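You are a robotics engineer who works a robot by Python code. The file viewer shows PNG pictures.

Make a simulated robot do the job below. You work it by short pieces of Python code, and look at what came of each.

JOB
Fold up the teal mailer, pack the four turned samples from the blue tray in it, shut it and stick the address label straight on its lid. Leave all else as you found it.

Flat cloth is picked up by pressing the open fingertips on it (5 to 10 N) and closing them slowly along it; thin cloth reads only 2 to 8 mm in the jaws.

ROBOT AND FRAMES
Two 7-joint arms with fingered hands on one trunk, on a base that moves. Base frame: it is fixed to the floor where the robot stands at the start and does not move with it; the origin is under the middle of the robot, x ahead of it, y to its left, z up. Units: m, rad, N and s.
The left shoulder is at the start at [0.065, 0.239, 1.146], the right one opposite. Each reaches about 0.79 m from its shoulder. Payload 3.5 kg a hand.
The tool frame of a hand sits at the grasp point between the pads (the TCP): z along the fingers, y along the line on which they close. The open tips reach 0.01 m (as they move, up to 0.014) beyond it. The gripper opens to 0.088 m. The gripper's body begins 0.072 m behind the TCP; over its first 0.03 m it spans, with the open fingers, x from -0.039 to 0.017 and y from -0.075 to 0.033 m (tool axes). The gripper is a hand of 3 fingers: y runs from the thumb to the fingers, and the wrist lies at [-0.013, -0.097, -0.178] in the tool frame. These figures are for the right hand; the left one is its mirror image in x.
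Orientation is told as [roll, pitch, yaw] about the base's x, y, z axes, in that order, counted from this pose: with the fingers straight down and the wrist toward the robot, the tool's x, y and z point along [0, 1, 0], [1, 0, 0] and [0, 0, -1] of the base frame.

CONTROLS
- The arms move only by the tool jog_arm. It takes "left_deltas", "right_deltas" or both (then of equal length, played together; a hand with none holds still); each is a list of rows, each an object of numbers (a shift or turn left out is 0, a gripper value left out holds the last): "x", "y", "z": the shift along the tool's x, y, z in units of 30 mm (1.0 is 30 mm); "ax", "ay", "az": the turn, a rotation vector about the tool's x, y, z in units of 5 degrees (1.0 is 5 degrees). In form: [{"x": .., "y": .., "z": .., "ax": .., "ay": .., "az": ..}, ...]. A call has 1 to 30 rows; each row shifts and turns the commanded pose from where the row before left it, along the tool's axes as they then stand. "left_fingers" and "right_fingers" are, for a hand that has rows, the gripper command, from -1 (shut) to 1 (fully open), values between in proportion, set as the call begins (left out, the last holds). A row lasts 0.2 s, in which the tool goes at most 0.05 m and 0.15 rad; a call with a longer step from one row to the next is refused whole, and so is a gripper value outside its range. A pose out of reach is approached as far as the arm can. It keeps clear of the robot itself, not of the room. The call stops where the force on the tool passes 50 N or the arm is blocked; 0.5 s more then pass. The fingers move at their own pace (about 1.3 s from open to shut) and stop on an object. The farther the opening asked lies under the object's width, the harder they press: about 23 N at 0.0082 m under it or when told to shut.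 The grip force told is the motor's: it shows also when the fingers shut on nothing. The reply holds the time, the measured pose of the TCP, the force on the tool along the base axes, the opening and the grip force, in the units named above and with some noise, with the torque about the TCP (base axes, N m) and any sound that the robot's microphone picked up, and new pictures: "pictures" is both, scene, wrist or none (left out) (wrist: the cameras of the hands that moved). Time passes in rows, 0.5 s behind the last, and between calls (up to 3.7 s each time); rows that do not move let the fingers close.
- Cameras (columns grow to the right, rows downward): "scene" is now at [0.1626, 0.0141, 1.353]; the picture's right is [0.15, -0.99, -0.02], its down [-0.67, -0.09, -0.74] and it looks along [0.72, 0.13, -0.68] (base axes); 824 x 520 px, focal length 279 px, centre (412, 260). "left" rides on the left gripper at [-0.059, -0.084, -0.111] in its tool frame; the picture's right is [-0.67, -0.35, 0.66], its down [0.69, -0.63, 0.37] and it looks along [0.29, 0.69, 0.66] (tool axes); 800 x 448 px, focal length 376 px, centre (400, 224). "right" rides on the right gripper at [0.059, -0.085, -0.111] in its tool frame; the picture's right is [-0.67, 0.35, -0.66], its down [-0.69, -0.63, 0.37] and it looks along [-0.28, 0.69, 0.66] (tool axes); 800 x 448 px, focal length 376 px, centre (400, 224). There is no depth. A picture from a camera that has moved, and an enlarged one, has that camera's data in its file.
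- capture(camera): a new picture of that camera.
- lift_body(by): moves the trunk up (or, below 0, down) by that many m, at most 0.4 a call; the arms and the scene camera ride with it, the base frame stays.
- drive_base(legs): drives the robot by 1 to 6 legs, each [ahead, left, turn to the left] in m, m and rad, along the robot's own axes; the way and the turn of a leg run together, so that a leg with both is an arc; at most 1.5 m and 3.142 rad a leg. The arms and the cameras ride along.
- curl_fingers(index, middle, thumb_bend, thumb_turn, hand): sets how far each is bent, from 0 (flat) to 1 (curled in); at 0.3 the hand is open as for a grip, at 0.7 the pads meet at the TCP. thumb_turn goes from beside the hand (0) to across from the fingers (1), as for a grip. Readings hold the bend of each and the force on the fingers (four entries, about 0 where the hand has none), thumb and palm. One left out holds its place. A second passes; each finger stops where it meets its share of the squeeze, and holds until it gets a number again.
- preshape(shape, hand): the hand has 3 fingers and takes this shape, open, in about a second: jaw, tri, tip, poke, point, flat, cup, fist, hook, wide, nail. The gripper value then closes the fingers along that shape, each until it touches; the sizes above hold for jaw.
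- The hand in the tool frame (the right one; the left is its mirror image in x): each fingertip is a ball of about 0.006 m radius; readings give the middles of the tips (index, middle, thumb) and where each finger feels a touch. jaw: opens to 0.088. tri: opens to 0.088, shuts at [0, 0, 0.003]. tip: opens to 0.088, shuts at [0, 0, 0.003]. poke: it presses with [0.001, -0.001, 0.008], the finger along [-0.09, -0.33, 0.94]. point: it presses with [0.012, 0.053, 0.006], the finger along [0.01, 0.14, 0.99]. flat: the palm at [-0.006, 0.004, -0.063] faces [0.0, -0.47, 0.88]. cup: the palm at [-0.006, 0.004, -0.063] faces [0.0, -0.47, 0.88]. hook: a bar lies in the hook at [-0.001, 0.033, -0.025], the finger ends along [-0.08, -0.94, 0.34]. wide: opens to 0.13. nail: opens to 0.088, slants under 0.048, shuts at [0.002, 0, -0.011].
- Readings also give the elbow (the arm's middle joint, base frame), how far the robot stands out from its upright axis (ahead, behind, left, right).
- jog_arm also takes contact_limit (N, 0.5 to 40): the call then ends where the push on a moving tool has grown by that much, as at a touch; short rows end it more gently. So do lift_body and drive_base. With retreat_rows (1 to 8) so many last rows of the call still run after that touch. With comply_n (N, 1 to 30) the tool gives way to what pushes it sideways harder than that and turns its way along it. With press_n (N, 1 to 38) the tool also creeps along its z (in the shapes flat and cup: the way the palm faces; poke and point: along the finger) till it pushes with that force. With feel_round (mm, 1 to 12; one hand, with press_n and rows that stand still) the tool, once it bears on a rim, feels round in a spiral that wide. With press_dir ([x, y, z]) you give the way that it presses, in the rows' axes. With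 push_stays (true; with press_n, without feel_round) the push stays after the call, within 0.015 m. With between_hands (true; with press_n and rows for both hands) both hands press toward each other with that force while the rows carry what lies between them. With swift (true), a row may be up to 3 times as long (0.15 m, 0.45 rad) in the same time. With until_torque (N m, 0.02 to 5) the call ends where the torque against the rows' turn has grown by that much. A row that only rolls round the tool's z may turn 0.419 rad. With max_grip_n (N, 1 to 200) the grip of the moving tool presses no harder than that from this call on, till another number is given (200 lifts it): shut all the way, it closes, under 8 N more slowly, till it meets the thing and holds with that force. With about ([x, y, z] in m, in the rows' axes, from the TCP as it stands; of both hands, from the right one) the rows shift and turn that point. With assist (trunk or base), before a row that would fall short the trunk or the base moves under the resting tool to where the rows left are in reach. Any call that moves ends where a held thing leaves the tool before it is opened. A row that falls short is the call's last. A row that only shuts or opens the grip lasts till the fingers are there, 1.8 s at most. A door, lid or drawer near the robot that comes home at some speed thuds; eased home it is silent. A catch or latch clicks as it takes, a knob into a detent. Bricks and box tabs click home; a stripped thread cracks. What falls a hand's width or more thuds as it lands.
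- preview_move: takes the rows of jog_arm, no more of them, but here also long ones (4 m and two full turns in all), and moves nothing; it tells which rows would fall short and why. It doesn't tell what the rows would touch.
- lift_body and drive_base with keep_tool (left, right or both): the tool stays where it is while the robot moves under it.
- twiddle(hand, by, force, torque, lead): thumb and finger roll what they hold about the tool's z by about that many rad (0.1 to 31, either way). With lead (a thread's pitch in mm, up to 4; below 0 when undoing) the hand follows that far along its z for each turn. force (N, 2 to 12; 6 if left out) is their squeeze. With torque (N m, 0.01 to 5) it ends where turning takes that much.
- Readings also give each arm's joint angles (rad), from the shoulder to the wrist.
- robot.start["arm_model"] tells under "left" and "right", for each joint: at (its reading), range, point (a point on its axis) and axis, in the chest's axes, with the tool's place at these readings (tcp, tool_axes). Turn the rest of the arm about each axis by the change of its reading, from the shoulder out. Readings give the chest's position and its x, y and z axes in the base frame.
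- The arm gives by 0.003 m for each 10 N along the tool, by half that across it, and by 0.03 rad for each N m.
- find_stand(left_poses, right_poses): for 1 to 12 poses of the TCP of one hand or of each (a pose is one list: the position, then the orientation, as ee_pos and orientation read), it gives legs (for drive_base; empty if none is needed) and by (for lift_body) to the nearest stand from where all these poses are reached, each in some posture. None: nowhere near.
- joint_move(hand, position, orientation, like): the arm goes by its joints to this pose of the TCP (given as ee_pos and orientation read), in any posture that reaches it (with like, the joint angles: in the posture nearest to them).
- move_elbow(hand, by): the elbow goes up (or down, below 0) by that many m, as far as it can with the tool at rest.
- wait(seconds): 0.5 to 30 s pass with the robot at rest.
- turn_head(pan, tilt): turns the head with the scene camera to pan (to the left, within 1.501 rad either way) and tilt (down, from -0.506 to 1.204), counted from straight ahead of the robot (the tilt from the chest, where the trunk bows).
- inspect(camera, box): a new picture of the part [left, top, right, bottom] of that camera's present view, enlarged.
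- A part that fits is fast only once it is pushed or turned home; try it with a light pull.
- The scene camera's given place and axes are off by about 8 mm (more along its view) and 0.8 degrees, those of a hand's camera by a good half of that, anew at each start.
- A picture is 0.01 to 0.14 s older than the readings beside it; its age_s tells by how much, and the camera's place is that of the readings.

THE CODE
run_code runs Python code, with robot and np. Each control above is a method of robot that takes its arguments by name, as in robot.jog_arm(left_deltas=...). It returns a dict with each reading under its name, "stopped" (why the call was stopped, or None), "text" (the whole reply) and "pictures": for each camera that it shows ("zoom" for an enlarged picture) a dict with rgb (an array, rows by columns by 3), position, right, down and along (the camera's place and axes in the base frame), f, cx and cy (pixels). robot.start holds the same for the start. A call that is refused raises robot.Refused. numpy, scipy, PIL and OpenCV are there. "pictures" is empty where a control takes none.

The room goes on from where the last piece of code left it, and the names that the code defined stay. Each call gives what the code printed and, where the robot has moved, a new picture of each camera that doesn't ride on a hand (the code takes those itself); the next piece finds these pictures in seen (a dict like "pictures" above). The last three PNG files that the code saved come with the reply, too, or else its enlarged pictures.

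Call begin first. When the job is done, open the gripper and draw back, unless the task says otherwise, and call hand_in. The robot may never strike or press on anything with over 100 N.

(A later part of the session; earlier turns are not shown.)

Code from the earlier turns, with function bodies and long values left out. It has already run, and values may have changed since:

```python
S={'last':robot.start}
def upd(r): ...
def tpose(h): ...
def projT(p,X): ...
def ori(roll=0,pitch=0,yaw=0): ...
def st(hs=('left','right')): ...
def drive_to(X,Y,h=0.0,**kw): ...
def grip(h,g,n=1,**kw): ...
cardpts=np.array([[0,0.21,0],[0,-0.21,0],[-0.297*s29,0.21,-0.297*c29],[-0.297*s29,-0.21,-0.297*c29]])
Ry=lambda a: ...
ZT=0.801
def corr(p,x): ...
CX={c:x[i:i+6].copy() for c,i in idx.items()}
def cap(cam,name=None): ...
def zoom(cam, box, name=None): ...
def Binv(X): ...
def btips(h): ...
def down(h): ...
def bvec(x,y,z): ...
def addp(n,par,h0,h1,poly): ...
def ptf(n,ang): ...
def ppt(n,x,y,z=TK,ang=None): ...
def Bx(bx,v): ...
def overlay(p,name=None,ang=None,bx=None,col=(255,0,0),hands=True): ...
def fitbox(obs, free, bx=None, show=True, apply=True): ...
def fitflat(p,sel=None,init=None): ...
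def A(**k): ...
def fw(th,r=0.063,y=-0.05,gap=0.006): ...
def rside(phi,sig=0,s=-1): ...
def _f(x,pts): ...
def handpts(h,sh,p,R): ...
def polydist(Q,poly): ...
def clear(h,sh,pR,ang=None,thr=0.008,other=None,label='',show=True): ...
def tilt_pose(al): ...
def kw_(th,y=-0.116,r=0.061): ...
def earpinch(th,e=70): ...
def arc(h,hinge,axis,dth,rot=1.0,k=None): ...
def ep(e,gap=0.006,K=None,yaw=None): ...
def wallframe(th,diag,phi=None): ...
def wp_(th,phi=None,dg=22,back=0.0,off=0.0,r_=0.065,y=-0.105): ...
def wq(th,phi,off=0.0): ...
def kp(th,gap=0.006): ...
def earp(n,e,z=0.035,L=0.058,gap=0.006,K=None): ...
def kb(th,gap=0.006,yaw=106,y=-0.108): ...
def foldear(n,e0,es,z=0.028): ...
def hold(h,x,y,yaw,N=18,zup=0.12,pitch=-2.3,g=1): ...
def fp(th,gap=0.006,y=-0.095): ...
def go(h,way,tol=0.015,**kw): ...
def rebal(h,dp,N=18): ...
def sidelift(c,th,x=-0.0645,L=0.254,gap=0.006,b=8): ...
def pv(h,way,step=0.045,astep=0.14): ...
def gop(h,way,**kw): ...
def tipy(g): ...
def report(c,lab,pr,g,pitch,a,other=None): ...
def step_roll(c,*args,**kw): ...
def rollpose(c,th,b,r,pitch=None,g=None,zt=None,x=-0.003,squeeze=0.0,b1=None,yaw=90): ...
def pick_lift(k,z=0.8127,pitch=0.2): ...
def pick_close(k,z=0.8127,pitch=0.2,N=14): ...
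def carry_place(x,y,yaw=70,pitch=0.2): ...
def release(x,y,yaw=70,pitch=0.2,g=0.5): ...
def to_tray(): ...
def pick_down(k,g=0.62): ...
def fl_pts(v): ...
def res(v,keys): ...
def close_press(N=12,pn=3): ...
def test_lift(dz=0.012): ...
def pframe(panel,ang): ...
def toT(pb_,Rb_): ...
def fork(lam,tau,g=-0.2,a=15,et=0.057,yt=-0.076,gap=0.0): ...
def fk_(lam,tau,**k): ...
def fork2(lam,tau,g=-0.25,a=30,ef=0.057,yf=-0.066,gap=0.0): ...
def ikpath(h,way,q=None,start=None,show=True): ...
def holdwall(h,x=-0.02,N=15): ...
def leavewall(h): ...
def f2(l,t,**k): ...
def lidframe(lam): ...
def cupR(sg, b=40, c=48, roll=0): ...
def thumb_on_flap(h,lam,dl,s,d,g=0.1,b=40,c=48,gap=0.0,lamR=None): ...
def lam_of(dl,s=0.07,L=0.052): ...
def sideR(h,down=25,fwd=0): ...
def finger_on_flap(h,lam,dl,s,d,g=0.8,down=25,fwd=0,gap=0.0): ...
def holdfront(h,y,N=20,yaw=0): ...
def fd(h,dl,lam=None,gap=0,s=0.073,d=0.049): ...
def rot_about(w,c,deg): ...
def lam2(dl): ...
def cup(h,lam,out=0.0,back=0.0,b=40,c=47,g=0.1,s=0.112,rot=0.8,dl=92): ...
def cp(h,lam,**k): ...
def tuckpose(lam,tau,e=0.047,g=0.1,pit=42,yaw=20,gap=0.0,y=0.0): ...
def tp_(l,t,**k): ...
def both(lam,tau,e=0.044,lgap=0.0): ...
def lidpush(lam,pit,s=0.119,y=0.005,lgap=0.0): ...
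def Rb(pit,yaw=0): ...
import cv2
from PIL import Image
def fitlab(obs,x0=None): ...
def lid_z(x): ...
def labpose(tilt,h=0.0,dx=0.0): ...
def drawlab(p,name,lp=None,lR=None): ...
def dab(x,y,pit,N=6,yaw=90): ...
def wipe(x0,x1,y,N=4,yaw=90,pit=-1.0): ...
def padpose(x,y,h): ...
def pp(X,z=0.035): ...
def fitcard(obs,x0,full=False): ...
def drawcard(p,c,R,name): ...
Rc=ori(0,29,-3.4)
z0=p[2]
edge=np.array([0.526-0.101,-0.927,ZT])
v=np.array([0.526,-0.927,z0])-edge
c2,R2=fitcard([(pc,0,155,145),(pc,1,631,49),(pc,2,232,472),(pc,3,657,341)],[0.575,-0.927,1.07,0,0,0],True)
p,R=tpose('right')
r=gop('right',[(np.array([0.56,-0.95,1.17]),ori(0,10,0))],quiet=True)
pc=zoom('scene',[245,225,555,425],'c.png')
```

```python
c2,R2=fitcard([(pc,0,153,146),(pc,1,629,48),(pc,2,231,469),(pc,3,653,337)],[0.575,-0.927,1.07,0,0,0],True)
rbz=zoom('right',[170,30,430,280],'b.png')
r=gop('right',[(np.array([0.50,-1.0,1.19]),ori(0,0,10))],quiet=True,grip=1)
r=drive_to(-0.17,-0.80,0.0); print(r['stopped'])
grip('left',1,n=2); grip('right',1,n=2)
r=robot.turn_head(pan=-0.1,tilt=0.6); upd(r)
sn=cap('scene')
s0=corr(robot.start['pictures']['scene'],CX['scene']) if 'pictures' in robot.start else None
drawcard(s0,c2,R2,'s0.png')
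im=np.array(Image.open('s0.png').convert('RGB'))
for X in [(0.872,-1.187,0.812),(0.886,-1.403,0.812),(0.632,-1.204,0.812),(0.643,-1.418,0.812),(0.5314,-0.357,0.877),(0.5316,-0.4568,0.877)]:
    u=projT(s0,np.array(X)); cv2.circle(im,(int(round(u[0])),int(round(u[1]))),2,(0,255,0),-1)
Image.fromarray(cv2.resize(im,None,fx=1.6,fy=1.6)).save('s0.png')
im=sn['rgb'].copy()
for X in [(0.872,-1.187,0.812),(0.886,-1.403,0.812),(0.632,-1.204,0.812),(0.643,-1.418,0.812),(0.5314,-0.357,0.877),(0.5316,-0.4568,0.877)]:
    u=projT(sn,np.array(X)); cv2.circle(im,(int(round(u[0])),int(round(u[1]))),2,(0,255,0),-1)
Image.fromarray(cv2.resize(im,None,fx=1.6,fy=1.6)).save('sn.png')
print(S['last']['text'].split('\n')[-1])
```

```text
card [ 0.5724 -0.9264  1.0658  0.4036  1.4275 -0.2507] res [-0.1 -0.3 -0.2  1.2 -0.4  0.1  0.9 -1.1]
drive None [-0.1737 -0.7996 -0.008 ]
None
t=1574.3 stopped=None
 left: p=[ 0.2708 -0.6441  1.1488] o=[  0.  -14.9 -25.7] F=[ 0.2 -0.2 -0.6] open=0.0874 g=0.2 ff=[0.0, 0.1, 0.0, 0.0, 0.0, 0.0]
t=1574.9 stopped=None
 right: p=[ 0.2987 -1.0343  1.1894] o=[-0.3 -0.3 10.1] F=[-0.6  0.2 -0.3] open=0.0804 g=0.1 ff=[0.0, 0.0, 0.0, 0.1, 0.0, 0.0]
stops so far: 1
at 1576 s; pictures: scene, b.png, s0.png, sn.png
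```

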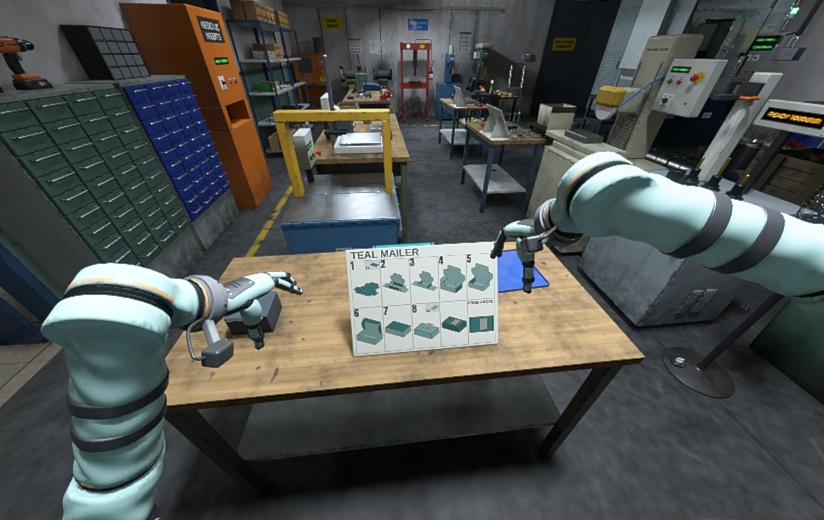

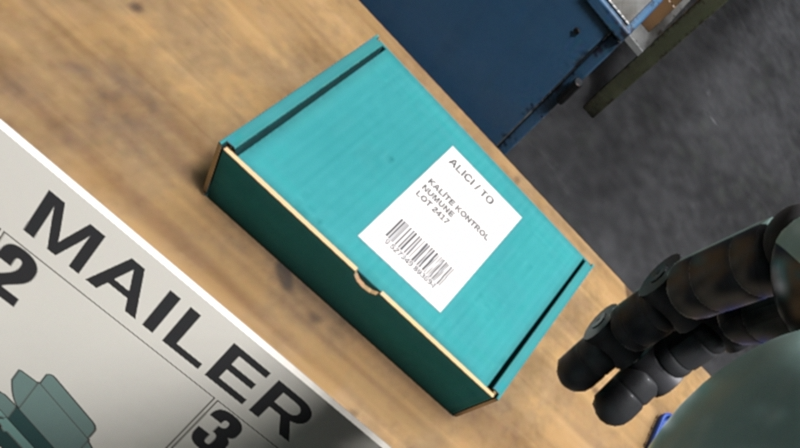

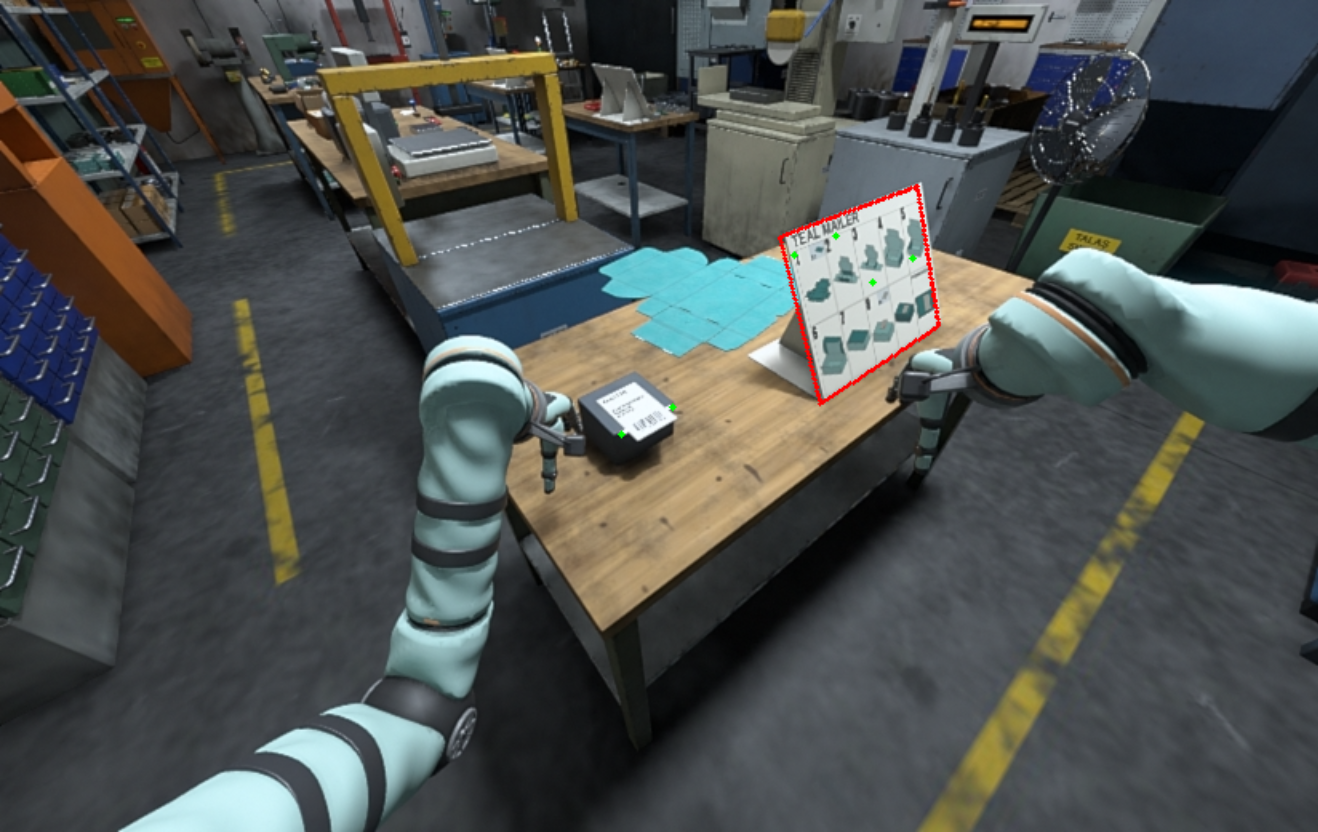

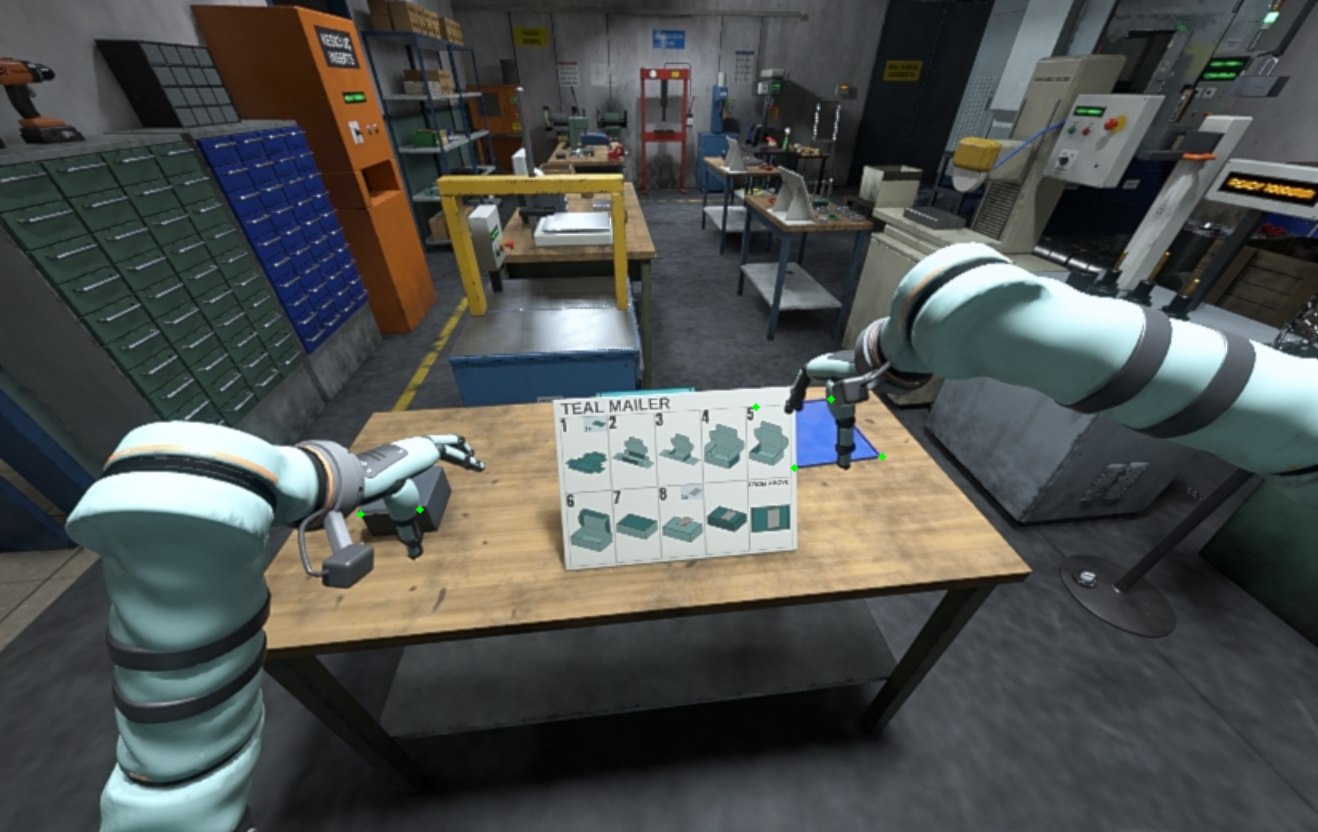

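Request:
hand_in()

```text
Handed in.
```

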